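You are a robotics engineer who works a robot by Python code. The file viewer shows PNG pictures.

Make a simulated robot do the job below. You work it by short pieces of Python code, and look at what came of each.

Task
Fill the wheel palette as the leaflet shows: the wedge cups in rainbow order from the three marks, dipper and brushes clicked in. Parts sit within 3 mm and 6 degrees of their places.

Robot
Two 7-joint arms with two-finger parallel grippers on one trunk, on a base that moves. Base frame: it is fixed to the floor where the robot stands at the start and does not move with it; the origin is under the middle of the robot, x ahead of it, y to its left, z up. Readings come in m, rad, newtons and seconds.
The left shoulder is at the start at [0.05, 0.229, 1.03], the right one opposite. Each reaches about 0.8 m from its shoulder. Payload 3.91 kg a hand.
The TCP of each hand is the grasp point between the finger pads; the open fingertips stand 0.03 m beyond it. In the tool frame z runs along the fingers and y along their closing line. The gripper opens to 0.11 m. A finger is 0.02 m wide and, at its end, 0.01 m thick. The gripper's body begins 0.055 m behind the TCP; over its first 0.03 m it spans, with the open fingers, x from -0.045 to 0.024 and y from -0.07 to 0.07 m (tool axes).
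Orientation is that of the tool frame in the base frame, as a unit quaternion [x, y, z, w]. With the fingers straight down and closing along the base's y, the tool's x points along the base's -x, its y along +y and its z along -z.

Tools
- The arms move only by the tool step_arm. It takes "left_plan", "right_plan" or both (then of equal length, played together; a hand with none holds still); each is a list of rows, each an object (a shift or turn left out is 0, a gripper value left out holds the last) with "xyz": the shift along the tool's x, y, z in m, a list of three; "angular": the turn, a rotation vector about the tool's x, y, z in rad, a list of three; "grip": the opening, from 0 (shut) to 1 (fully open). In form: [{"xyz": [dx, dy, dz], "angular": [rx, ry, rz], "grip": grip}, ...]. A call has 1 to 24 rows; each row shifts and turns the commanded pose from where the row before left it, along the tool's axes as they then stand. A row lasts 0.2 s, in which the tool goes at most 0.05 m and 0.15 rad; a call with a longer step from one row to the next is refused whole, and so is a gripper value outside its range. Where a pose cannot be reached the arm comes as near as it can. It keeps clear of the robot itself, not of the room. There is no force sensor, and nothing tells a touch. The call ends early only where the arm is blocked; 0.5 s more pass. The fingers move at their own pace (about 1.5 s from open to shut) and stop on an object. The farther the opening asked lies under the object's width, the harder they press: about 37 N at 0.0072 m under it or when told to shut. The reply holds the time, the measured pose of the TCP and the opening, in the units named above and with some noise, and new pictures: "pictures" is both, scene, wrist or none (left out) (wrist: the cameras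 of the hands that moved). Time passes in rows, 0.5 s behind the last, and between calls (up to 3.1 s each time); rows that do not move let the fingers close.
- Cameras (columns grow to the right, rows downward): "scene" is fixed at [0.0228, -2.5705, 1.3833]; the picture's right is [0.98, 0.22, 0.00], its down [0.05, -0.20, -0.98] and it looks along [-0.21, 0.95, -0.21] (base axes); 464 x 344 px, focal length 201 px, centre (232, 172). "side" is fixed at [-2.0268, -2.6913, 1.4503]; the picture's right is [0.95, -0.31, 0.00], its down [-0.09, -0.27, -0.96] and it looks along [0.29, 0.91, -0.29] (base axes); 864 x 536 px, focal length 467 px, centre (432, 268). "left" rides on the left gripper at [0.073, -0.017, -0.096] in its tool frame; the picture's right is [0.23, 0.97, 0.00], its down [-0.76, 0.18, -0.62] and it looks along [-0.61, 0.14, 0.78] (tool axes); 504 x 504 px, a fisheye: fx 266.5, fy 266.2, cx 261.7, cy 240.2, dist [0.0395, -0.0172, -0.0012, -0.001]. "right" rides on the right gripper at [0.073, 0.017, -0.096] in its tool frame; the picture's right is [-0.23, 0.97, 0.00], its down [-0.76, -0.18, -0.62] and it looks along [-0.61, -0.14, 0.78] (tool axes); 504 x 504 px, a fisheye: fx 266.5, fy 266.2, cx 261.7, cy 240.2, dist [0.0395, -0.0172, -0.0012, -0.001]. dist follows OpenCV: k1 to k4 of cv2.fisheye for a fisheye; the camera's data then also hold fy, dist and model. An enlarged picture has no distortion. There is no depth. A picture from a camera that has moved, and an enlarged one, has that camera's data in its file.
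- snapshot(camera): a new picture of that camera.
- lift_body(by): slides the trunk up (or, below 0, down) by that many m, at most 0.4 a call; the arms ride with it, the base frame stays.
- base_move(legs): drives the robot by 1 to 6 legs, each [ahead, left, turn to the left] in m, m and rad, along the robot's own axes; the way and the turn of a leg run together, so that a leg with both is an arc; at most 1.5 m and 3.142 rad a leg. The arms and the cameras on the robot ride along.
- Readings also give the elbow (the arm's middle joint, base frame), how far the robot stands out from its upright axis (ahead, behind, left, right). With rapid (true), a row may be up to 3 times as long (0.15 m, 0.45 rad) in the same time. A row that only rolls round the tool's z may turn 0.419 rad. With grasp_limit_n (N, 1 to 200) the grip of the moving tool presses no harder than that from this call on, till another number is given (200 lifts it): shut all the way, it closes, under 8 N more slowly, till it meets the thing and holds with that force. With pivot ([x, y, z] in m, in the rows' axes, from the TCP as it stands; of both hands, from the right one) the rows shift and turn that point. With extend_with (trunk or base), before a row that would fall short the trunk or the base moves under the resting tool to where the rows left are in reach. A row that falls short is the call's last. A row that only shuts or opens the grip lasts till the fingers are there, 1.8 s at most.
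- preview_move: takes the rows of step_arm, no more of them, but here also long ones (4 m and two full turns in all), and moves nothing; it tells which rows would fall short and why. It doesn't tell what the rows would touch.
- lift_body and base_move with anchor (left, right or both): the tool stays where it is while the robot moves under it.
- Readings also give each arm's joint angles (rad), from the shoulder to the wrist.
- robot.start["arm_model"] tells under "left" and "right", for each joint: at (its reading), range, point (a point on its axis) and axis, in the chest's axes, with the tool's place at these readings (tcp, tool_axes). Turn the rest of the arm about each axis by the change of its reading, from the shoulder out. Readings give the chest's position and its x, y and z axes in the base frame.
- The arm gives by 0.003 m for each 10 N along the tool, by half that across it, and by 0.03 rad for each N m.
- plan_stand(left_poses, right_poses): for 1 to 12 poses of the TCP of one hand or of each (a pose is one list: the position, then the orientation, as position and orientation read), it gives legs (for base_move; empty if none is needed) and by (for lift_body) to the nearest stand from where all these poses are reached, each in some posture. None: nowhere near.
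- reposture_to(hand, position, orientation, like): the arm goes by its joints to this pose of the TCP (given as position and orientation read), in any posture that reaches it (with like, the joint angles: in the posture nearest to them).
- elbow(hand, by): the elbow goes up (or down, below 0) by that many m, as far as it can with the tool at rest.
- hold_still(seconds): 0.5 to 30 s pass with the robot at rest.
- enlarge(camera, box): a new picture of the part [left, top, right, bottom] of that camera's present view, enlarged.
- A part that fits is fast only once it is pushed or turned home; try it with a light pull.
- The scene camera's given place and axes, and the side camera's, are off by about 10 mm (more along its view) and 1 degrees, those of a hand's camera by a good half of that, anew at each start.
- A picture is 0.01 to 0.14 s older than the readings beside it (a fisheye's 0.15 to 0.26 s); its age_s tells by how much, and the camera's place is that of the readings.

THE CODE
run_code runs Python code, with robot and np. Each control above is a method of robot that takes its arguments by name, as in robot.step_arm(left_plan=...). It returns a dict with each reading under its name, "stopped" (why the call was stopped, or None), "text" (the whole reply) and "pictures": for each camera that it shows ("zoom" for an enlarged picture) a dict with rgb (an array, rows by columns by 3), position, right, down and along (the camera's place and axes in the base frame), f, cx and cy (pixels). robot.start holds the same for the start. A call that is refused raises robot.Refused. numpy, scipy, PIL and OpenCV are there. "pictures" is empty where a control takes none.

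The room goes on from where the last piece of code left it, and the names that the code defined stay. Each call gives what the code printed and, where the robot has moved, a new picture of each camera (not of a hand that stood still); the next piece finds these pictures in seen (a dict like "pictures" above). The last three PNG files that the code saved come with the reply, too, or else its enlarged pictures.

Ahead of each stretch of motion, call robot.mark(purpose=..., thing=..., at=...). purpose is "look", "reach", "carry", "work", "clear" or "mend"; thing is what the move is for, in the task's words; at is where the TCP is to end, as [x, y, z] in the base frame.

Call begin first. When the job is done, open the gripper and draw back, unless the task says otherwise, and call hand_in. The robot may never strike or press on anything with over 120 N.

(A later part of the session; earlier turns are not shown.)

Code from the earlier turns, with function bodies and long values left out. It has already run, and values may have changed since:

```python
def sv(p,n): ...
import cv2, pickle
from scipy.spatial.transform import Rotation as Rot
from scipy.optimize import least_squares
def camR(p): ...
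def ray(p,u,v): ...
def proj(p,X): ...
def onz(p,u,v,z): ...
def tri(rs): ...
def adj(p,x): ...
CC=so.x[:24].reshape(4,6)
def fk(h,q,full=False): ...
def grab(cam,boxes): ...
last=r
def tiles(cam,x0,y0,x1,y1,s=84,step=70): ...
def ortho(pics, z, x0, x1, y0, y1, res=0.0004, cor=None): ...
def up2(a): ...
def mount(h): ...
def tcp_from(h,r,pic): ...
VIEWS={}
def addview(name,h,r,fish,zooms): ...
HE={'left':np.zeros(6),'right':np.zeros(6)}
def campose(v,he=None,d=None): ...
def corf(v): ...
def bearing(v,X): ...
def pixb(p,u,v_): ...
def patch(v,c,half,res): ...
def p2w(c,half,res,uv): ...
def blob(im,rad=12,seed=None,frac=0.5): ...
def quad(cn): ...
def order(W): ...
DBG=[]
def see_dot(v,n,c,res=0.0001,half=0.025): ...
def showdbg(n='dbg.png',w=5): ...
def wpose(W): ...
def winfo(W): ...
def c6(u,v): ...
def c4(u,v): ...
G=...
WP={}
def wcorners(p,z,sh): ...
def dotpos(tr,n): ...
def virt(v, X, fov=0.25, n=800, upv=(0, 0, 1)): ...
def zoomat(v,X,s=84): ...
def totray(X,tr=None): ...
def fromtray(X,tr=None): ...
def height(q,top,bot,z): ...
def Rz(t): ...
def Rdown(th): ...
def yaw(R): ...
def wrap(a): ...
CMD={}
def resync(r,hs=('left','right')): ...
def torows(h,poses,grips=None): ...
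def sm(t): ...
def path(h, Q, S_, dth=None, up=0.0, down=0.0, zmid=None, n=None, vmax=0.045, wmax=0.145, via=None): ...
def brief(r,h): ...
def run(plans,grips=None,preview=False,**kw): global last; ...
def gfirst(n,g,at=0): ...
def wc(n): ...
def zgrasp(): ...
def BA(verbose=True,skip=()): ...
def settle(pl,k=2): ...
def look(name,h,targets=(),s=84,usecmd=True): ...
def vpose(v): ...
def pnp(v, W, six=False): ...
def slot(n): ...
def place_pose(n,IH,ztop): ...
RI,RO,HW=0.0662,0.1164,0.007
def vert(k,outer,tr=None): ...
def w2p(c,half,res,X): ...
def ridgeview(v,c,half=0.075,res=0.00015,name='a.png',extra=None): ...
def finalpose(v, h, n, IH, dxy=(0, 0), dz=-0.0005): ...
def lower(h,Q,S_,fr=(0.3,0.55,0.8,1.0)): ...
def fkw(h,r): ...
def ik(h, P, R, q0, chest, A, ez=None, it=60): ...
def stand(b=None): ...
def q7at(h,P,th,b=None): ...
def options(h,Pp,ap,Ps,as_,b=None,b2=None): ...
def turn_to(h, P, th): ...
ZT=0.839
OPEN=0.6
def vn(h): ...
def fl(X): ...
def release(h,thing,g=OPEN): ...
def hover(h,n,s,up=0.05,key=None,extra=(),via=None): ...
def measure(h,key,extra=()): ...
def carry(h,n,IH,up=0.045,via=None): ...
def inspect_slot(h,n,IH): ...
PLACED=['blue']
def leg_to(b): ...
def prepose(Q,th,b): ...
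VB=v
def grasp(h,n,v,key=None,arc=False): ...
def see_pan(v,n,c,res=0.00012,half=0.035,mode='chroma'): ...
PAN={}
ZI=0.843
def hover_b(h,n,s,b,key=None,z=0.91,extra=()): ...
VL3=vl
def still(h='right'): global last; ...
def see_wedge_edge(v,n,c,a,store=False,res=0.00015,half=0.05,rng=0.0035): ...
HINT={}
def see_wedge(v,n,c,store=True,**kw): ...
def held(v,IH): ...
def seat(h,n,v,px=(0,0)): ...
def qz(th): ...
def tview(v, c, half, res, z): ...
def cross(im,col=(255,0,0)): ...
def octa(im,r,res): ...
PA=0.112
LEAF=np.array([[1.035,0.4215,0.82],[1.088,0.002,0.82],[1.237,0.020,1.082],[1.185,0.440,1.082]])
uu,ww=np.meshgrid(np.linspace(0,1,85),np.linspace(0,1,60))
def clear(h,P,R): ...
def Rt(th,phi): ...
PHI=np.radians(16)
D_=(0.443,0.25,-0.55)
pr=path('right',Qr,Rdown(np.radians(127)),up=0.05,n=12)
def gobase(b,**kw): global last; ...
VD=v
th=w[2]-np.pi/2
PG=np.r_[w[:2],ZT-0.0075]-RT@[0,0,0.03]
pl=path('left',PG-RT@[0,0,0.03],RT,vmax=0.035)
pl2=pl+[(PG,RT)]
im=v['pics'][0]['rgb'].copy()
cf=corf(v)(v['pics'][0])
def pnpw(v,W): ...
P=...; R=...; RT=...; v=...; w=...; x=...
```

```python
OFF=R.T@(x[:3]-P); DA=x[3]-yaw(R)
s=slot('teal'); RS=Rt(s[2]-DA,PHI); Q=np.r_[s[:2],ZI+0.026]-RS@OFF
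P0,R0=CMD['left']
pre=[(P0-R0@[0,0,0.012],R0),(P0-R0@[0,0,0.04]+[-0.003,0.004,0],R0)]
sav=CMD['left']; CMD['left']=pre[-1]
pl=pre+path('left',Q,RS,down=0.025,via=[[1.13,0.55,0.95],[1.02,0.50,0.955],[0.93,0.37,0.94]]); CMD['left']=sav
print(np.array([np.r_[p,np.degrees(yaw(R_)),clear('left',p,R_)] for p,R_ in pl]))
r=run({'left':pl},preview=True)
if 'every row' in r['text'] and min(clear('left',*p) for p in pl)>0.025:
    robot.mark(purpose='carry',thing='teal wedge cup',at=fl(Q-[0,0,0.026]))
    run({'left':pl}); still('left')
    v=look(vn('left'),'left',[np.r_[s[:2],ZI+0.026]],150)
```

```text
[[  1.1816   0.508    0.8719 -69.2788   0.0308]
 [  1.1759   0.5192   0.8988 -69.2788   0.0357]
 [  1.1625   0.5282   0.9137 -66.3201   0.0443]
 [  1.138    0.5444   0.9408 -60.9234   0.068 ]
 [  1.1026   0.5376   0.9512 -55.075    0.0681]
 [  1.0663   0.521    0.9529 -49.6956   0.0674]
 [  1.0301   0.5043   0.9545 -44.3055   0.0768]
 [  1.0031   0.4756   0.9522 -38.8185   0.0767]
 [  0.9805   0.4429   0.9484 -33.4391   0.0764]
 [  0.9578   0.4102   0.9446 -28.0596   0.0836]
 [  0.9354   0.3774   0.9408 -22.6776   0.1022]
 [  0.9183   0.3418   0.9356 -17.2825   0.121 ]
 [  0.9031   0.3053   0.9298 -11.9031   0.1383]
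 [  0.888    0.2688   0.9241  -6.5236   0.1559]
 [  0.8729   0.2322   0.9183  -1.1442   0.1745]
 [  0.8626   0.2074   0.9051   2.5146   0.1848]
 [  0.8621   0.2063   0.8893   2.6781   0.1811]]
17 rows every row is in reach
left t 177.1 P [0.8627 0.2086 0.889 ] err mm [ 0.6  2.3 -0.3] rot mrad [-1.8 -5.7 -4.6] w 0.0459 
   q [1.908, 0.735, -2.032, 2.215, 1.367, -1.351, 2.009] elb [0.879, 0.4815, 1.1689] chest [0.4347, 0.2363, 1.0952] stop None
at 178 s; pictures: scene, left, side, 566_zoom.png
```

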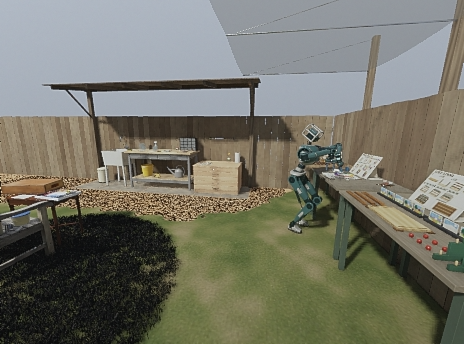

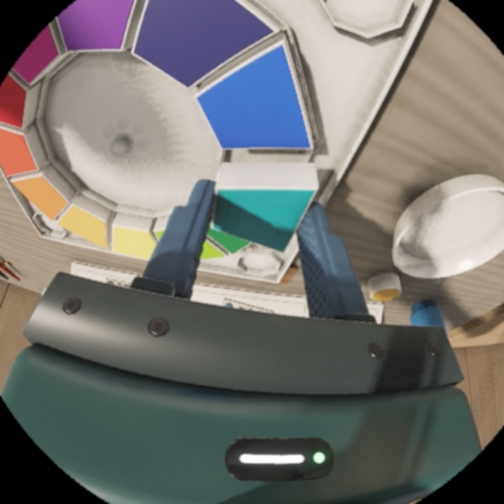

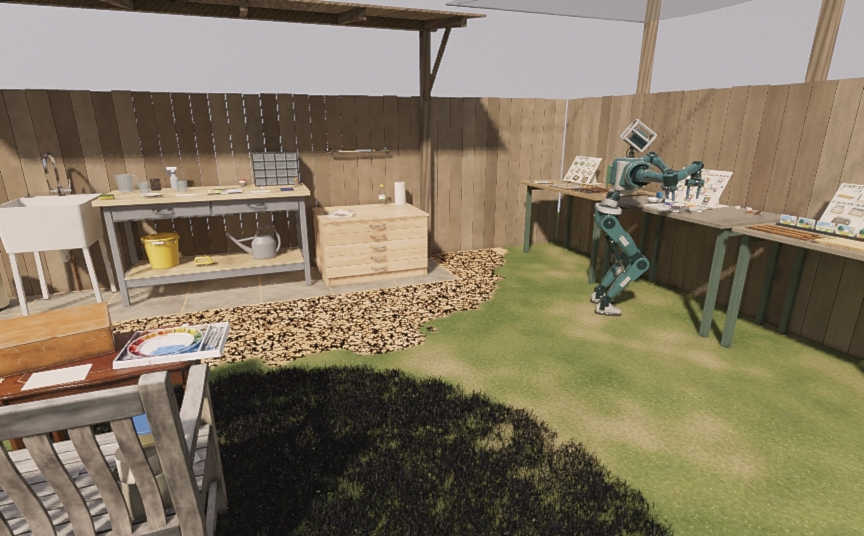

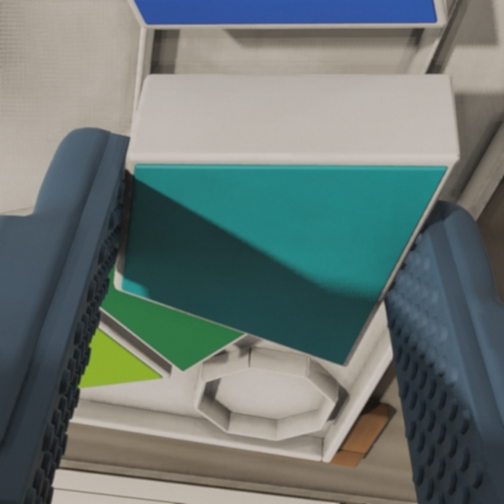

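```python
VT=v
for k in ('blue','ind','red','yel','org'):
    X=wc(k+'_in'); zoomat(v,X,150 if k in('blue','ind') else 90); W=see_wedge(v,k+'_in',X,store=False)
    if W is not None:
        print(k,winfo(W),((W.mean(0)[:2]-WP[k+'_in'][:2])*1000).round(1))
        if k in('blue',) or (np.abs(winfo(W)[2]-G['shape']*1000).max()<1.2 and k!='ind'): v['obs'][k+'_in']=bearing(v,W)
BA(); P,R=vpose(v); HINT['a']=DA
W=see_wedge(v,'held',P+R@OFF,store=False); x,e=pnpw(v,W); print(x,e,R.T@(x[:3]-P),OFF,x[3]-yaw(R),slot('teal')); XT=x
for X in (vert(3,0),vert(3,1),vert(4,1)): zoomat(v,X,100)
zoomat(v,fromtray([0,0,0.005]),70); zoomat(v,onz(corf(v)(v['pics'][0]),450,230,0.835),130)
showdbg(w=6); ridgeview(v,slot('teal')[:2]+[-0.025,-0.005],0.06,0.00015);
```

```text
blue (array([0.8269, 0.1922, 0.8427]), np.float64(122.8), array([53.9, 30.5, 43.7])) [-0.1  1.1]
ind (array([0.7951, 0.1573, 0.8427]), np.float64(153.1), array([53.7, 30.6, 43.4])) [-0.3  0.8]
red (array([0.8346, 0.0339, 0.8427]), np.float64(-117.5), array([53.7, 30.1, 43.5])) [ 1.2 -0. ]
weak yel_in (array([0.9671, 0.1206, 0.8427]), np.float64(2.0), array([53.1, 30.8, 44.5]))
yel (array([0.9671, 0.1206, 0.8427]), np.float64(2.0), array([53.1, 30.8, 44.5])) [0.8 0.3]
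org (array([0.9261, 0.0387, 0.8427]), np.float64(-56.9), array([54.2, 30.3, 44.4])) [ 1.  -0.4]
HE L [ 0.0023  0.0033  0.003  -0.0004  0.0021  0.003 ] [0.0014 0.0015 0.0013 0.0004 0.0003 0.001 ] 
HE R [ 0.0113 -0.0076  0.0022 -0.0028  0.0074 -0.002 ] [0.0011 0.0015 0.0011 0.0003 0.0003 0.001 ] 
shape [0.0535 0.0303 0.0434] fing [0.03   0.0098 0.0558] sd ztop,tray [0.001  0.0003 0.0003 0.0013 0.001  0.0001]
BA 58.4 967 ztop 0.8385 zin 0.8428 tray [0.875  0.1153 0.0486 0.8223 0.0911] bad {} d [ 0.6  0.3  0.3  0.  -0.7 -0.3]
[0.8711 0.2068 0.8678 1.6158] 1.6802132863135075 [-0.0024 -0.0003  0.0217] [-0.0026 -0.0002  0.0218] 1.5737094900758632 [ 0.8706  0.2065 -4.6638]
at 178 s; pictures: dbg.png, a.png
```

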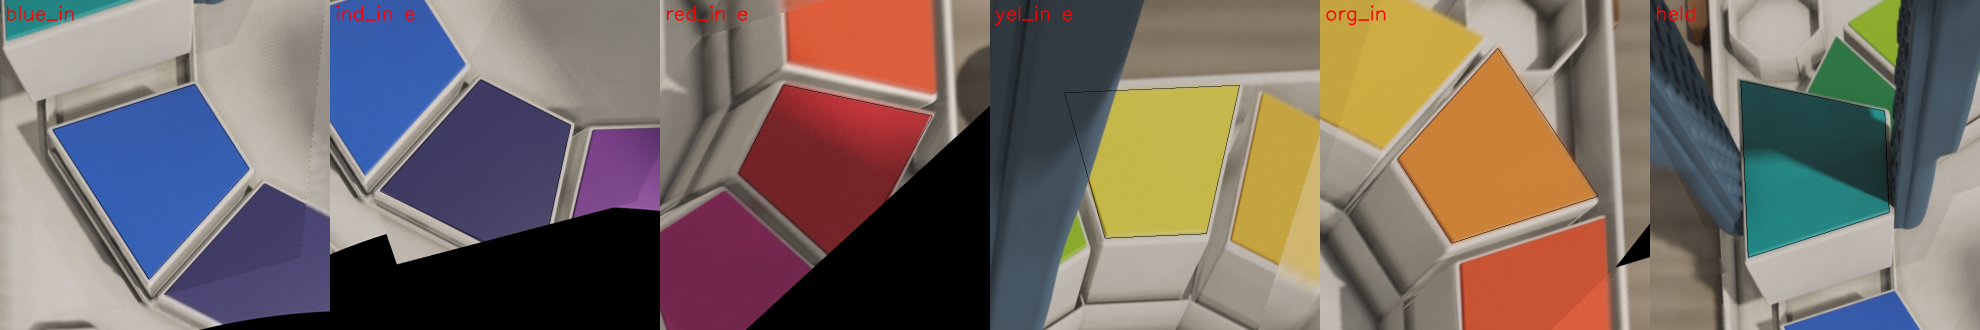

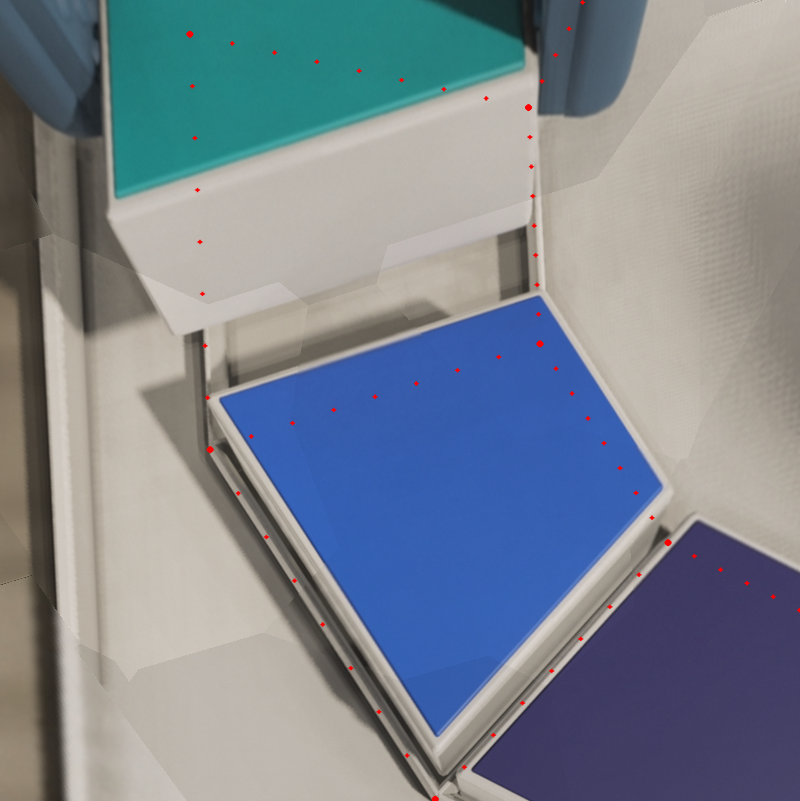

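```python
v=VT; v['obs'].pop('red_in',None); s=slot('teal')
d=np.r_[s[:2]+[0.0004,-0.0004],0.8416]-XT[:3]; da=wrap(s[2]-XT[3]); print(d,da)
Q=CMD['left'][0]+d; S_=Rz(da)@CMD['left'][1]
robot.mark(purpose='carry',thing='teal wedge cup',at=fl(Q))
r=run({'left':lower('left',Q,S_,(0.3,0.58,0.8,0.94,1.0))})
v=look(vn('left'),'left',[np.r_[s[:2],0.838]],170); P,R=vpose(v); W=see_wedge(v,'held',P+R@OFF,store=False); x,e=pnpw(v,W); print(x,e,R.T@(x[:3]-P)); DBG.clear(); sv(v['pics'][1],'b.png')
if x[2]<0.8455 and np.abs(R.T@(x[:3]-P)-OFF).max()<0.002:
    PLACED.append('teal'); release('left','teal wedge cup',0.55)
```

```text
[-0.0001 -0.0007 -0.0262] 0.0036144414167669225
left t 178.7 P [0.8613 0.2065 0.8642] err mm [-0.9  0.4  1.2] rot mrad [-2.1 -2.  -0.9] w 0.0459 
   q [1.848, 0.717, -2.058, 2.199, 1.297, -1.325, 2.046] elb [0.8882, 0.4729, 1.1528] chest [0.4345, 0.2364, 1.0953] stop None
[0.8703 0.2062 0.8432 1.6212] 1.3079870595820442 [-0.0025 -0.0002  0.0217]
left t 179.3 P [0.862  0.2055 0.8627] err mm [-0.2 -0.6 -0.3] rot mrad [-0.1 -2.  -0.6] w 0.061 
   q [1.866, 0.709, -2.077, 2.196, 1.306, -1.311, 2.046] elb [0.8836, 0.4723, 1.1567] chest [0.4335, 0.2368, 1.0937] stop None
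at 179 s; pictures: scene, left, side, b.png
```

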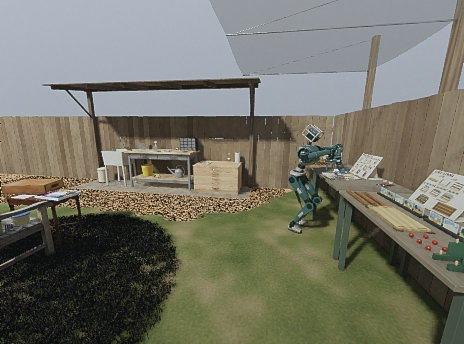

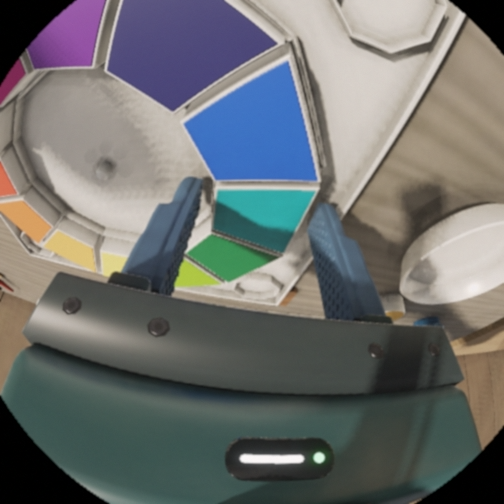

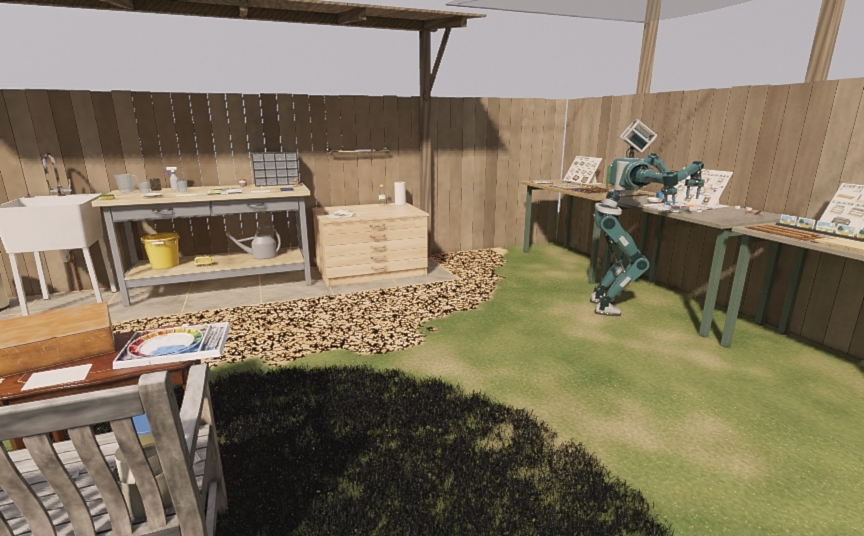

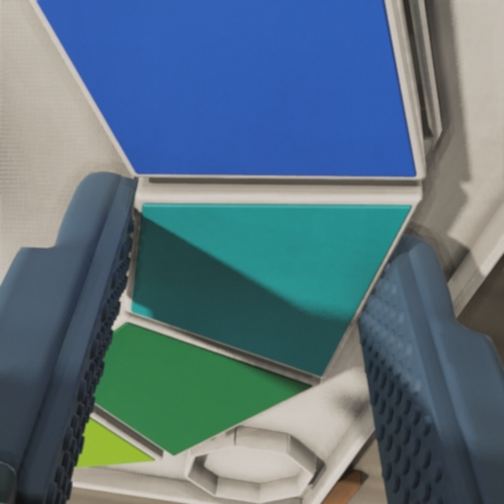

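```python
PMODE=dict(ochre='chroma',sienna='chroma',grey='edge',blk='edge'); PNAME=dict(ochre='ochre pan',sienna='sienna pan',grey='grey pan',blk='black pan')
PSL=dict(blk=(PA,PA),grey=(PA,-PA),ochre=(-PA,PA),sienna=(-PA,-PA))
def pocket(n): return fromtray([*PSL[n],0])
def pan_measure(h,n):
    X=np.r_[PAN[n][0][:2],G['ztop']]; v=look(vn(h),h,[X],120); m=see_pan(v,n,X,mode=PMODE[n]); print(n,m,'shift',((m[0]-X)*1000).round(1))
    if np.linalg.norm(m[0]-X)>0.005 or abs(m[1]-0.0326)>0.0015: print('MOVED?'); return None
    v['pan']=m[0]; return v
def pan_grasp(h,n,v,depth=0.008,pl=None):
    P,R=vpose(v); Q=CMD[h][0]+v['pan']-[0,0,depth]-R@[0,0,0.03]-P; P0,S_=CMD[h]
    robot.mark(purpose='reach',thing=PNAME[n],at=fl(Q))
    r=run({h:[(P0+(Q-P0)*[min(1,2*f),min(1,2*f),f] if abs(S_[2,2])>0.99 else P0+(Q-P0)*f,S_) for f in (0.3,0.7,0.93,1.0)]})
    v2=look(vn(h),h,[v['pan']],130); m=see_pan(v2,n,v['pan'],mode=PMODE[n])
    if m is None or np.linalg.norm(m[0]-v['pan'])>0.005 or r[h+'_position'][2]-Q[2]>0.004: print('NOT AS EXPECTED',m); return None
    r=run({h:[CMD[h]]},{h:[0.0]},grasp_limit_n=20)
    v2=look(vn(h),h,[v['pan']],130); m=see_pan(v2,n,v['pan'],mode=PMODE[n]); P,R=vpose(v2); off=R.T@(m[0]-P); print('in hand',off,m[1:]); sv(v2['pics'][1],'b.png')
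    return off if abs(r[h+'_grip_width']-0.035)<0.0025 else None
def pan_inspect(h,n,off):
    K=pocket(n); v=look(vn(h),h,[K+[0,0,0.045],K+[0,0,0.007]],130); P,R=vpose(v); m=see_pan(v,n,P+R@off,mode=PMODE[n]); print('held',m,R.T@(m[0]-P)); v['pan']=m[0]
    zoomat(v,K+[0,0,0.007]+0.02*R[:,0],90)
    sv(octa(cross(tview(v,PSL[n],0.04,0.0001,HW)),0.0215,0.0001),'a.png'); DBG.clear(); return v
def pan_seat(h,n,v,off,px=(0,0),g=0.44):
    K=fromtray([PSL[n][0]-px[1]*0.0001,PSL[n][1]-px[0]*0.0001,0.0193]); d=K-v['pan']; print('step mm',(d*1000).round(1)); Q=CMD[h][0]+d
    robot.mark(purpose='carry',thing=PNAME[n],at=fl(Q))
    r=run({h:lower(h,Q,CMD[h][1],(0.3,0.58,0.8,0.94,1.0))})
    v2=look(vn(h),h,[K],130); P,R=vpose(v2); m=see_pan(v2,n,P+R@off,mode=PMODE[n]); top=(np.array(r[h+'_position'])+R@off)[2]; print('top %.4f'%top,'slip',((R.T@(m[0]-P)-off)*1000).round(1),m[1]); sv(v2['pics'][1],'b.png'); DBG.clear()
    ok=top<0.8457 and np.abs(R.T@(m[0]-P)-off).max()<0.002
    if ok: release(h,PNAME[n],g)
    else: print('NOT SEATED')
    return ok
TH=np.radians(40); Q=np.r_[PAN['ochre'][0][:2],ZT+0.05]
pl=path('left',Q,Rdown(TH),up=0.06,down=0.03)
print([round(float(clear('left',*p)),3) for p in pl]); r=run({'left':pl},preview=True)
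if 'every row' in r['text']:
    robot.mark(purpose='reach',thing='ochre pan',at=fl(Q-[0,0,0.028]))
    run({'left':pl},{'left':gfirst(len(pl),0.5,3)}); still('left'); v=pan_measure('left','ochre'); showdbg()
```

```text
[0.18, 0.186, 0.17, 0.149, 0.129, 0.108, 0.088, 0.068, 0.047, 0.039]
10 rows every row is in reach
left t 181.7 P [0.9818 0.3812 0.889 ] err mm [0.3 1.5 0. ] rot mrad [-1.9 -0.7 -2.1] w 0.0557 
   q [1.923, 1.271, -2.046, 1.852, 1.63, -1.41, 1.73] elb [0.8157, 0.6263, 1.1261] chest [0.4334, 0.235, 1.0976] stop None
ochre (array([0.9814, 0.3789, 0.8385]), np.float64(0.03250189439286227), 0.42834567554135106) shift [-0.  -0.8  0. ]
at 182 s; pictures: scene, left, side, dbg.png
```

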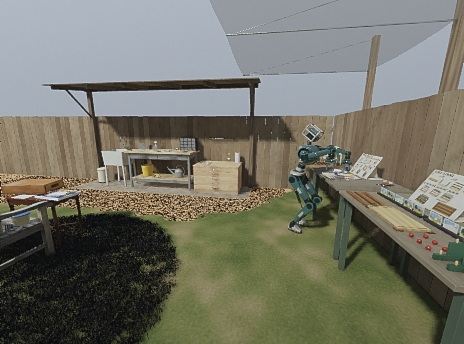

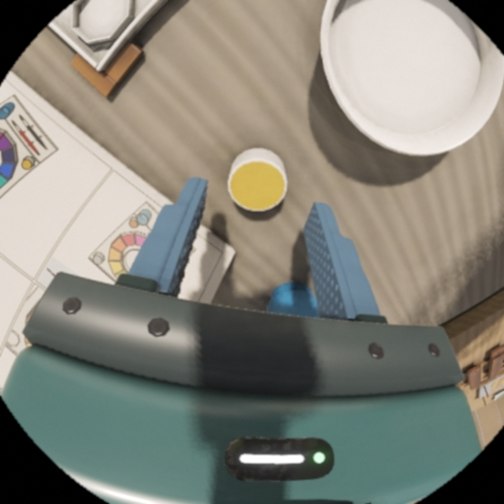

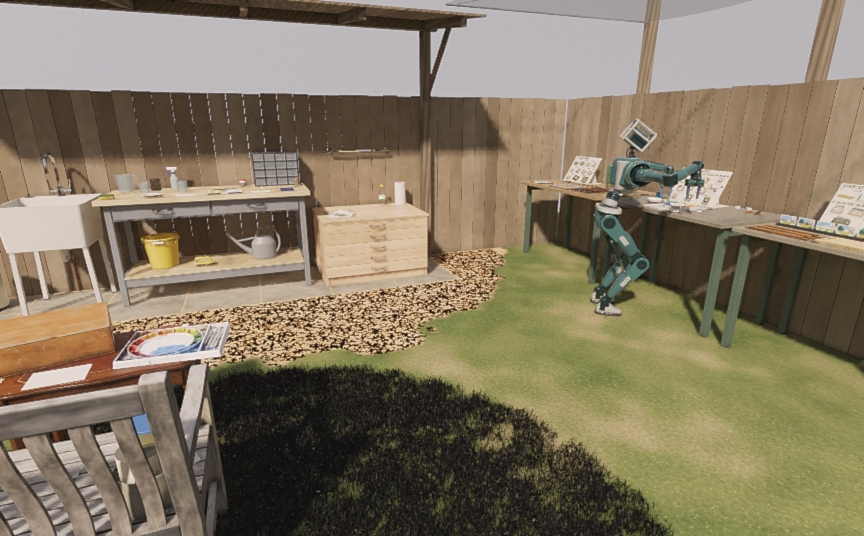

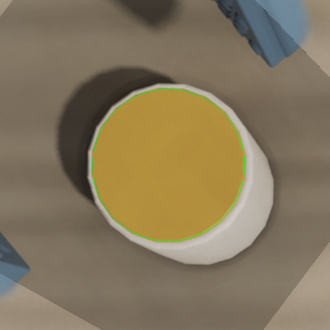

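```python
VO=v; v['pics']+=tiles('left',300,0,504,170,s=110,step=90)
ims=[cross(patch(vv,np.array([0.865,0.36,0.852]),0.07,0.00025)) for vv in (VL3,VO,VT)]
sv(np.hstack(ims),'a.png')
ims=[cross(patch(vv,np.array([1.03,0.497,0.88]),0.06,0.0002)) for vv in (VL3,VD,VIEWS['L1'])]
sv(np.hstack(ims),'b.png')
zz=robot.enlarge(camera='side',box=[640,186,680,211])['pictures']['zoom']
q1=virt(VD,[1.03,0.497,0.85],0.45,700); q2=virt(VIEWS['R0'],[0.865,0.36,0.838],0.24,700)
sv(np.hstack([q1['rgb'],q2['rgb']]),'c.png')
```

```text
at 182 s; pictures: a.png, b.png, c.png
```

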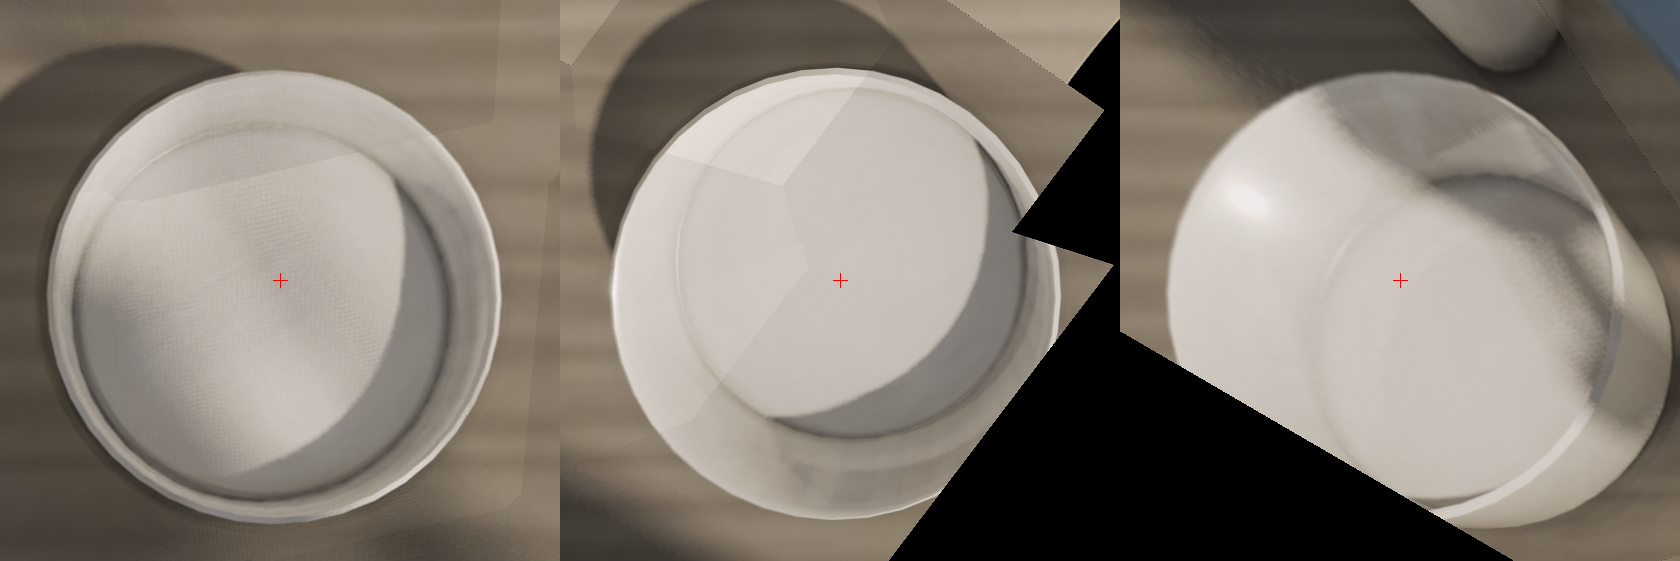

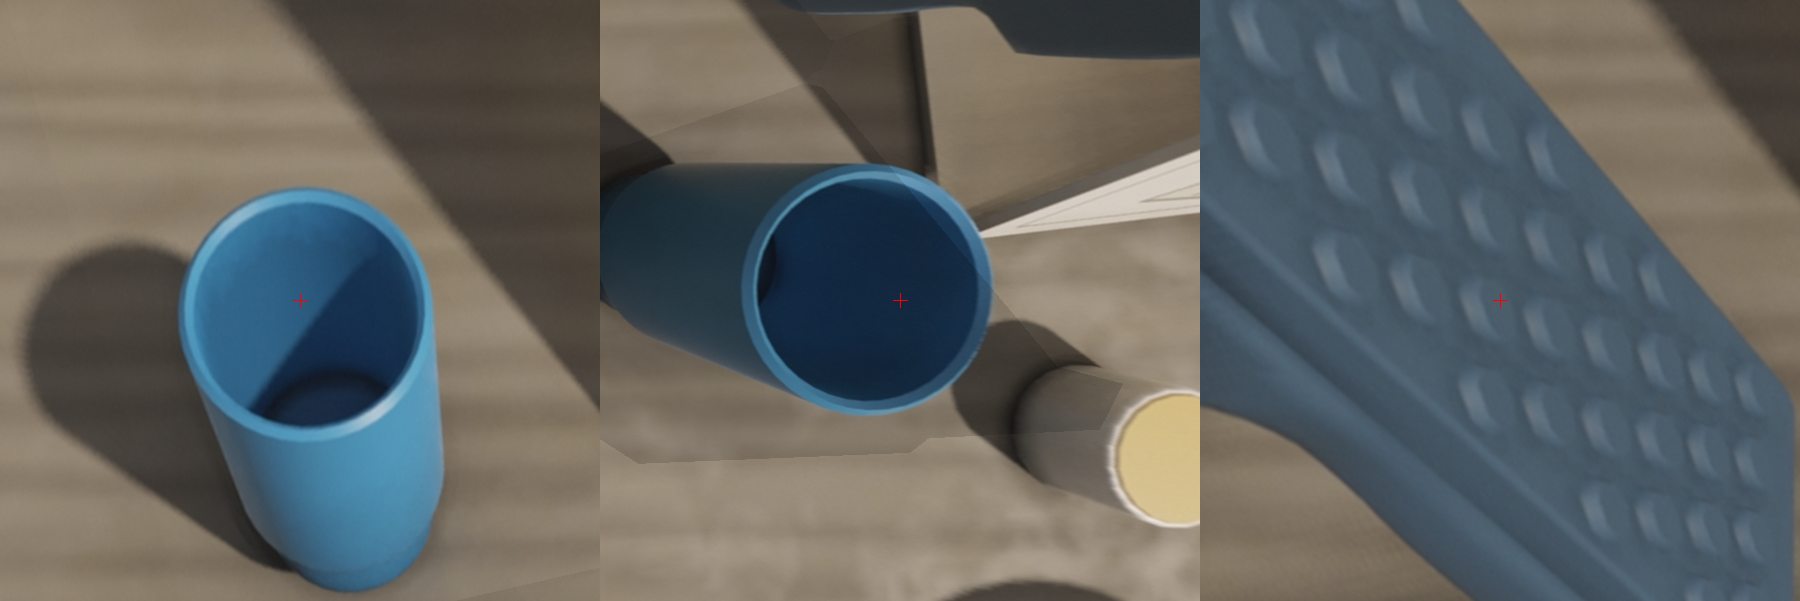

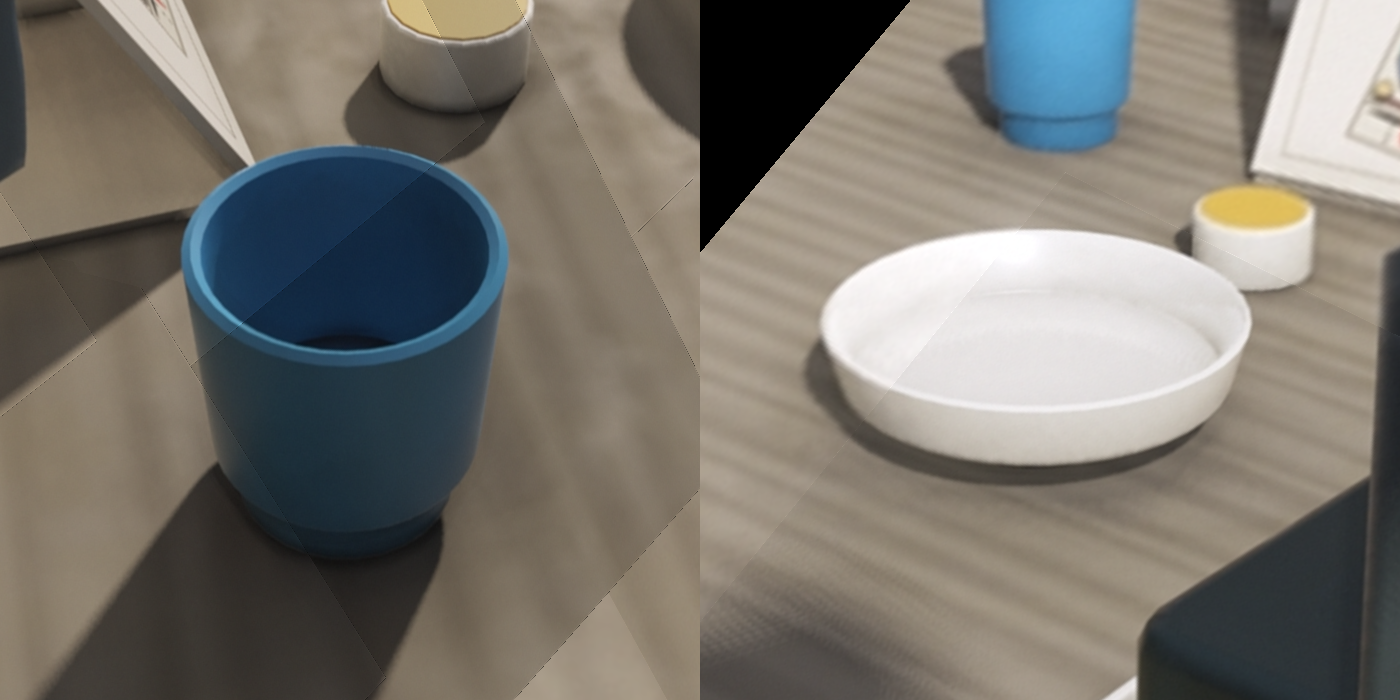

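```python
off=pan_grasp('left','ochre',VO); DBG.clear()
if off is not None:
    R_=Rdown(np.radians(36)); Q=pocket('ochre')+[0,0,0.0205+0.024]-R_@off
    pl=path('left',Q,R_,up=0.06,down=0.03); r=run({'left':pl},preview=True); print([round(float(clear('left',*p)),3) for p in pl])
    if 'every row' in r['text']:
        robot.mark(purpose='carry',thing='ochre pan',at=fl(Q-[0,0,0.024]))
        run({'left':pl}); still('left'); v=pan_inspect('left','ochre',off)
```

```text
left t 183.4 P [0.9798 0.379  0.8607] err mm [-1.6  0.6 -0.2] rot mrad [ 1.7 -3.  -3.4] w 0.0557 
   q [1.906, 1.255, -2.089, 1.848, 1.614, -1.353, 1.74] elb [0.8163, 0.6213, 1.1149] chest [0.4346, 0.2347, 1.0874] stop None
left t 184.8 P [0.98   0.3793 0.8607] err mm [-1.4  0.9 -0.2] rot mrad [ 1.  -1.1 -1.5] w 0.0347 
   q [1.906, 1.255, -2.089, 1.848, 1.614, -1.353, 1.738] elb [0.8163, 0.6213, 1.1149] chest [0.4346, 0.2347, 1.0874] stop None
in hand [-0.0009 -0.0002  0.0221] (np.float64(0.03276757554930923), 0.4751726548979036)
10 rows every row is in reach
[0.036, 0.061, 0.093, 0.123, 0.154, 0.187, 0.22, 0.254, 0.266, 0.259]
left t 187.3 P [0.7564 0.2212 0.8888] err mm [-0.5 -0.2 -0.1] rot mrad [0.7 4.4 6.3] w 0.0345 
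   q [1.899, 0.742, -1.958, 2.389, 1.625, -1.285, 2.707] elb [0.8816, 0.4851, 1.1623] chest [0.4355, 0.2358, 1.0913] stop None
held (array([0.758 , 0.2218, 0.8658]), np.float64(0.032700316704075416), 0.46293213019193047) [-0.0009 -0.      0.0221]
at 188 s; pictures: scene, left, side, b.png, a.png
```

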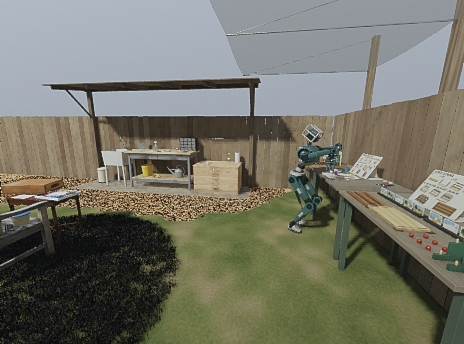

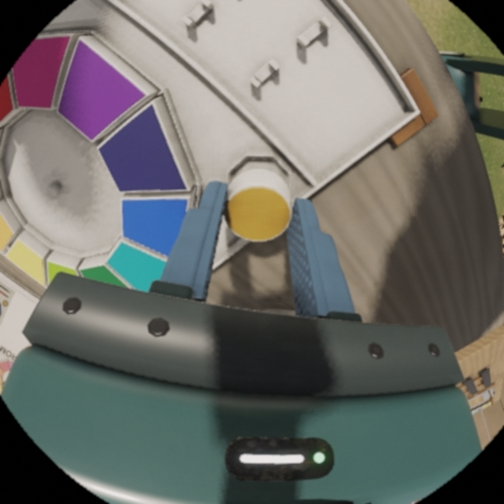

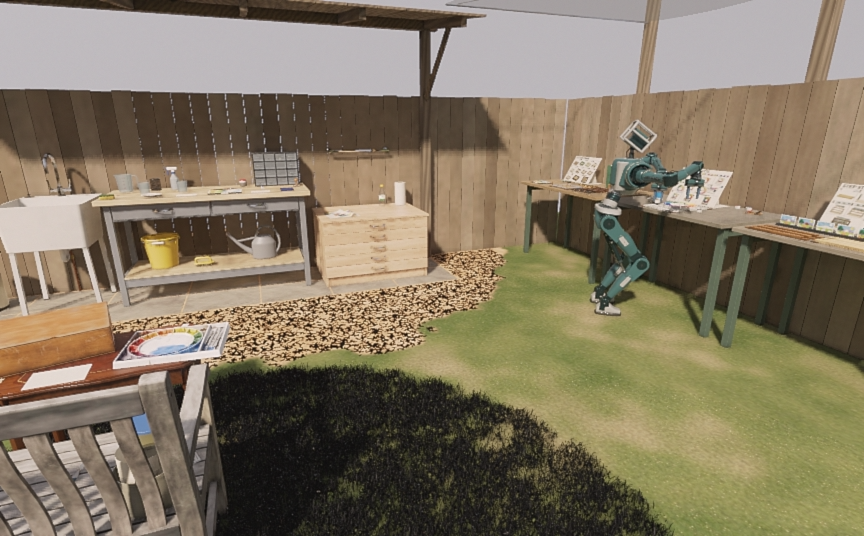

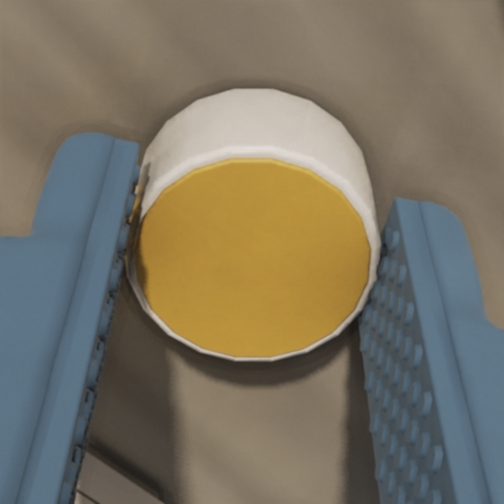

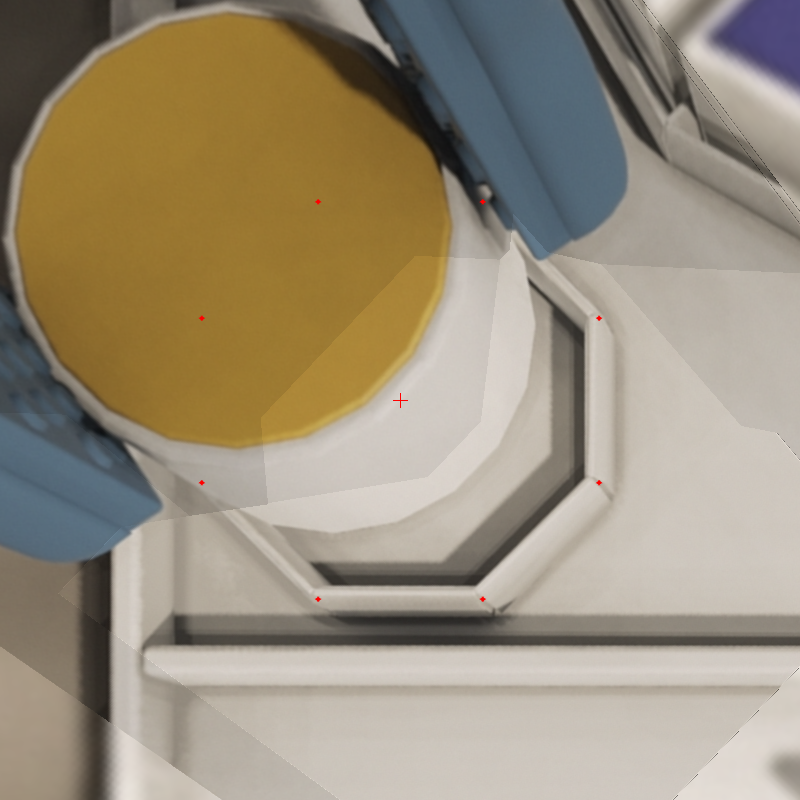

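```python
VCL4=v; cf=corf(v)(v['pics'][0])
for uv in [(200,18),(265,77),(312,37)]: zoomat(v,onz(cf,*uv,0.83),60)
pan_seat('left','ochre',v,off,(-1,-2))
za=robot.enlarge(camera='scene',box=[345,150,395,190])['pictures']['zoom']; zb=robot.enlarge(camera='side',box=[690,160,770,220])['pictures']['zoom']
sv(cv2.resize(za['rgb'],None,fx=2,fy=2,interpolation=cv2.INTER_CUBIC),'a.png'); sv(zb,'c.png')
```

```text
step mm [ -0.1   0.1 -24.2]
left t 188.9 P [0.7565 0.2209 0.8656] err mm [-0.1 -0.5  0.9] rot mrad [1.7 1.4 3.1] w 0.0345 
   q [1.841, 0.728, -1.998, 2.382, 1.536, -1.255, 2.73] elb [0.8819, 0.4746, 1.149] chest [0.4355, 0.2359, 1.0913] stop None
top 0.8435 slip [-0.   0.1  0. ] 0.0327499271542138
left t 189.5 P [0.7577 0.2184 0.865 ] err mm [ 1.1 -3.   0.3] rot mrad [1.7 1.4 3.1] w 0.0483 
   q [1.838, 0.724, -2.0, 2.379, 1.532, -1.255, 2.731] elb [0.8843, 0.4762, 1.151] chest [0.4355, 0.2358, 1.0912] stop None
at 190 s; pictures: scene, left, side, b.png, a.png, c.png
```

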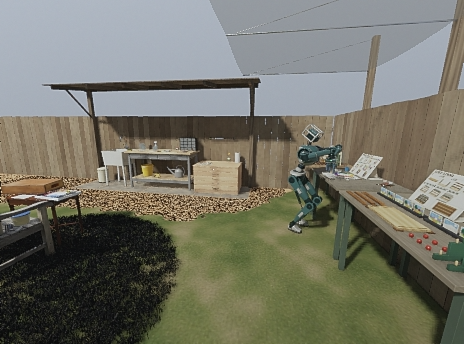

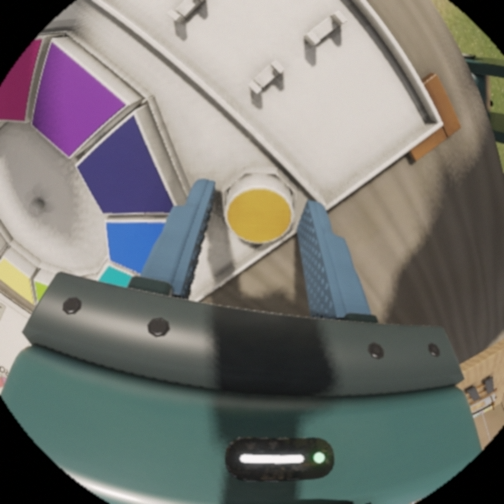

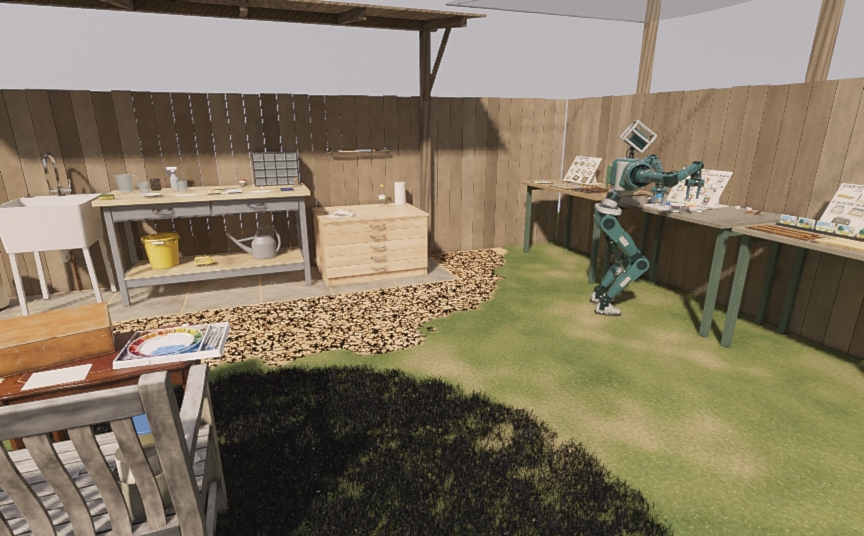

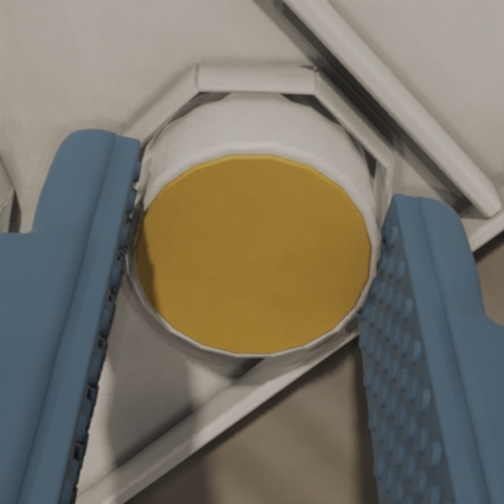

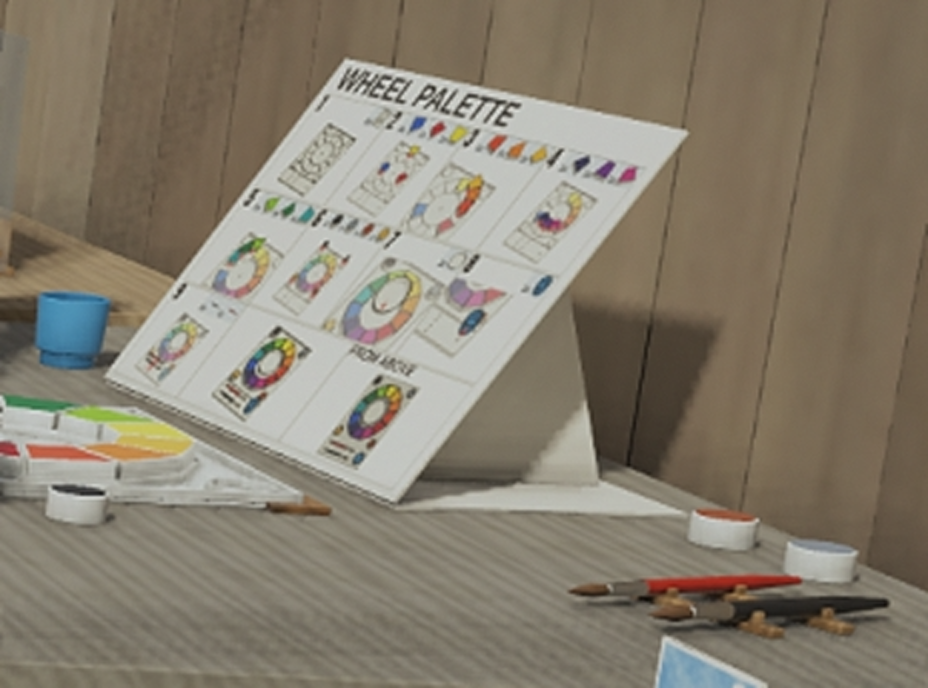

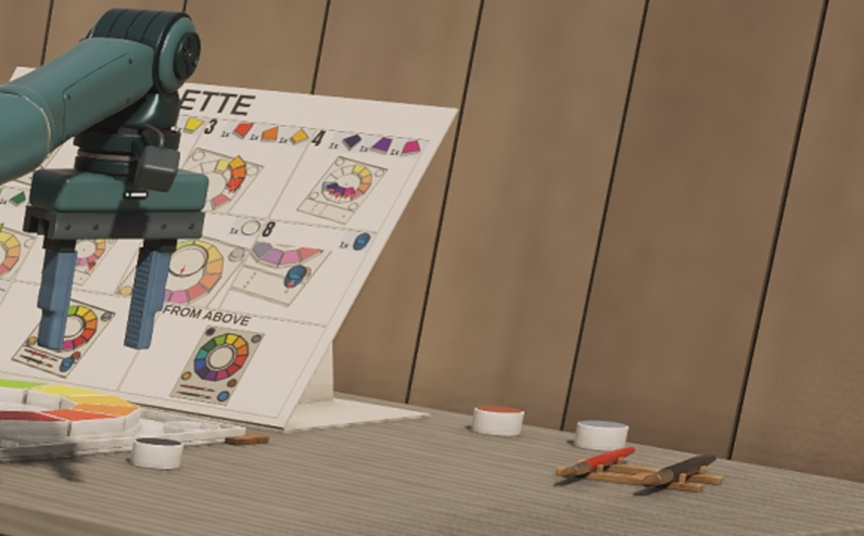

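```python
def refit(p,c0,pairs):
    f=lambda x:np.r_[np.ravel([(proj(adj(p,x),X)-uv)/1.5 for uv,X in pairs]),(x-c0)/[0.005,0.005,0.003,0.01,0.01,0.01]]
    so=least_squares(f,c0); print(np.abs(so.fun).max()); return adj(p,so.x)
top=lambda n:np.r_[PAN[n][0][:2],G['ztop']]
qa=refit(za,CC[1],[((724/2,514/2),top('sienna')),((821/2,546/2),top('grey')),((77/2,489/2),top('blk')),((73/2,297/2),[1.029,0.498,0.884])])
qb=refit(zb,CC[0],[((498,410),top('sienna')),((602,424),top('grey')),((157,441),top('blk'))])
print('TR',tri([ray(qa,689/2,131/2),ray(qb,459,108)]),'BR',tri([ray(qa,398/2,501/2),ray(qb,285,431)]),'plate',tri([ray(qa,686/2,514/2),ray(qb,432,414)]),'leg',tri([ray(qa,599/2,483/2),ray(qb,334,398)]))
print('TL',tri([ray(qa,346/2,58/2),ray(qb,17,67)]))
z=robot.enlarge(camera='side',box=[620,230,864,381])['pictures']['zoom']; sv(z,'a.png'); zf=adj(z,CC[0])
im=z['rgb'].copy()
for x in (1.35,1.45,1.55):
    for y in np.arange(-0.8,0.9,0.1): cv2.circle(im,tuple(proj(zf,[x,y,0]).astype(int)),2,(255,0,0) if x!=1.45 else (255,255,0),-1)
sv(im,'a.png')
```

```text
1.652318112076955
0.4925068085976818
TR (array([1.237 , 0.0205, 1.084 ]), [0.0001, 0.0001]) BR (array([1.0878, 0.0024, 0.8235]), [0.0027, 0.0027]) plate (array([1.2699, 0.0189, 0.823 ]), [0.0004, 0.0004]) leg (array([1.253 , 0.1021, 0.8246]), [0.0005, 0.0005])
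TL (array([1.1868, 0.4393, 1.0853]), [0.002, 0.002])
at 190 s; pictures: a.png
```

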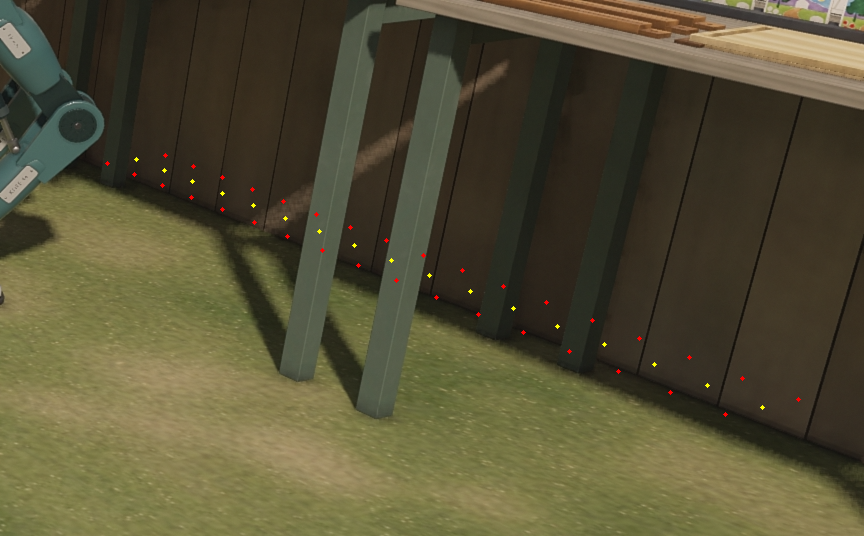

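```python
def fence_y(p,uv,x0):
    o,d=ray(p,*uv); t=(x0-0.048*o[1]-o[0])/(d[0]+0.048*d[1]); return (o+t*d)
cb=corf(VB)(VB['pics'][0])
g16=[proj(cb,[1.33-v_*0.0003,-u_*0.0003,0.838]) for u_,v_ in [(620,35),(1015,26)]]
for x0 in (1.32,1.34,1.36,1.38,1.40):
    print(x0,'scene',np.round([fence_y(qa,(u/2,v_/2),x0)[1] for u,v_ in [(647,350),(763,350),(890,350)]],3) ,'side',np.round([fence_y(qb,uv,x0)[1] for uv in [(422,300),(586,300),(765,300)]],3),'R16',np.round([fence_y(cb,uv,x0)[1] for uv in g16],3))
```

```text
1.32 scene [ 0.19   0.055 -0.078] side [ 0.087 -0.059 -0.207] R16 [-0.185 -0.311]
1.34 scene [ 0.23   0.092 -0.043] side [ 0.103 -0.044 -0.193] R16 [-0.183 -0.321]
1.36 scene [ 0.269  0.129 -0.007] side [ 0.119 -0.029 -0.178] R16 [-0.18  -0.331]
1.38 scene [0.308 0.166 0.028] side [ 0.135 -0.014 -0.164] R16 [-0.178 -0.341]
1.4 scene [0.347 0.203 0.063] side [ 0.151  0.001 -0.15 ] R16 [-0.176 -0.351]
at 190 s; pictures: none, as the robot has not moved
```

```python
LP=((1-ww)[...,None]*((1-uu)[...,None]*LEAF[0]+uu[...,None]*LEAF[1])+ww[...,None]*((1-uu)[...,None]*LEAF[3]+uu[...,None]*LEAF[2])).reshape(-1,3)
LP=np.vstack([LP,[[1.253-0.03*u-0.3*(z-0.82),0.102+0.25*u,z] for u in np.linspace(0,1,40) for z in np.linspace(0.82,1.0,25)],[[1.353-0.048*y,y,z] for y in np.arange(-0.4,0.15,0.006) for z in np.arange(0.8,1.15,0.006)]])
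C_=(0.415,0.0,0.85); cb,Ab=stand(C_); print(cb+Ab@[0.05,-0.229,0])
def ikr(P,R,b,q7=2.3):
    cb,Ab=stand(b); q,e,el=ik('right',P,R,[1.6,0.8,-1.6,1.0,-1.55,1.4,q7],cb,Ab,ez=cb[2]); return q.round(2),round(float(e),4)
for n in ('grey','sienna'):
    for th,phi in [(25,18),(35,18),(35,22),(45,20),(45,24),(55,24)]:
        R=Rt(np.radians(th),np.radians(phi)); P=top(n)-[0,0,0.007]-R@[0,0,0.03]; wr=P-R@[0,0,0.19]
        print(n,th,phi,'reach %.3f'%np.linalg.norm(wr-(cb+Ab@[0.05,-0.229,0])),'clear',[round(float(clear('right',P-R@[0,0,d],R)),3) for d in (0,0.03)],ikr(P,R,C_))
for n,P,R in [('blk',top('blk')+[0,0,0.022],Rdown(np.radians(110))),('blkp',pocket('blk')+[0,0,0.043],Rdown(np.radians(110))),('greyp',pocket('grey')+[0,0,0.043],Rt(np.radians(90),np.radians(20))),('sip',pocket('sienna')+[0,0,0.043],Rt(np.radians(165),np.radians(20)))]:
    print(n,round(float(clear('right',P,R)),3),ikr(P,R,C_))
```

```text
[ 0.62   -0.1136  1.0912]
grey 25 18 reach 0.600 clear [0.039, 0.048] (array([ 1.64,  1.16, -2.09,  0.52, -1.06,  1.07,  2.84]), 0.0)
grey 35 18 reach 0.606 clear [0.029, 0.037] (array([ 1.66,  1.08, -2.37,  0.39, -0.69,  1.1 ,  2.53]), 0.0)
grey 35 22 reach 0.596 clear [0.035, 0.045] (array([ 1.65,  1.22, -2.08,  0.58, -0.99,  1.02,  2.62]), 0.0)
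grey 45 20 reach 0.610 clear [0.024, 0.031] (array([ 1.6 ,  1.03, -2.57,  0.25, -0.31,  1.15,  2.23]), 0.0152)
grey 45 24 reach 0.602 clear [0.029, 0.038] (array([ 1.67,  1.17, -2.28,  0.48, -0.68,  1.04,  2.31]), 0.0)
grey 55 24 reach 0.615 clear [0.021, 0.028] (array([ 1.63,  1.08, -2.57,  0.3 , -0.17,  1.14,  1.98]), 0.0455)
sienna 25 18 reach 0.581 clear [0.017, 0.01] (array([ 1.62,  1.15, -1.9 ,  0.76, -1.35,  1.07,  3.15]), 0.0)
sienna 35 18 reach 0.586 clear [0.02, 0.016] (array([ 1.62,  1.14, -1.93,  0.7 , -1.24,  1.08,  2.89]), 0.0)
sienna 35 22 reach 0.575 clear [0.02, 0.019] (array([ 1.62,  1.21, -1.91,  0.83, -1.28,  0.99,  2.94]), 0.0)
sienna 45 20 reach 0.589 clear [0.024, 0.024] (array([ 1.62,  1.15, -1.96,  0.68, -1.12,  1.06,  2.65]), 0.0)
sienna 45 24 reach 0.579 clear [0.029, 0.029] (array([ 1.63,  1.21, -1.95,  0.78, -1.13,  0.98,  2.67]), 0.0)
sienna 55 24 reach 0.591 clear [0.035, 0.036] (array([ 1.63,  1.16, -2.04,  0.65, -0.93,  1.03,  2.36]), 0.0)
blk 0.192 (array([ 1.53,  1.89, -1.72,  2.44, -1.7 ,  1.44,  2.64]), 0.0)
blkp 0.03 (array([ 1.58,  0.74, -1.71,  1.35, -1.53,  1.45,  2.67]), 0.0)
greyp 0.046 (array([ 1.42,  1.64, -1.58,  1.93, -1.46,  1.1 ,  2.67]), 0.0)
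sip 0.22 (array([ 1.33,  1.62, -1.55,  2.48, -1.41,  1.3 ,  1.91]), 0.0)
at 190 s; pictures: none, as the robot has not moved
```

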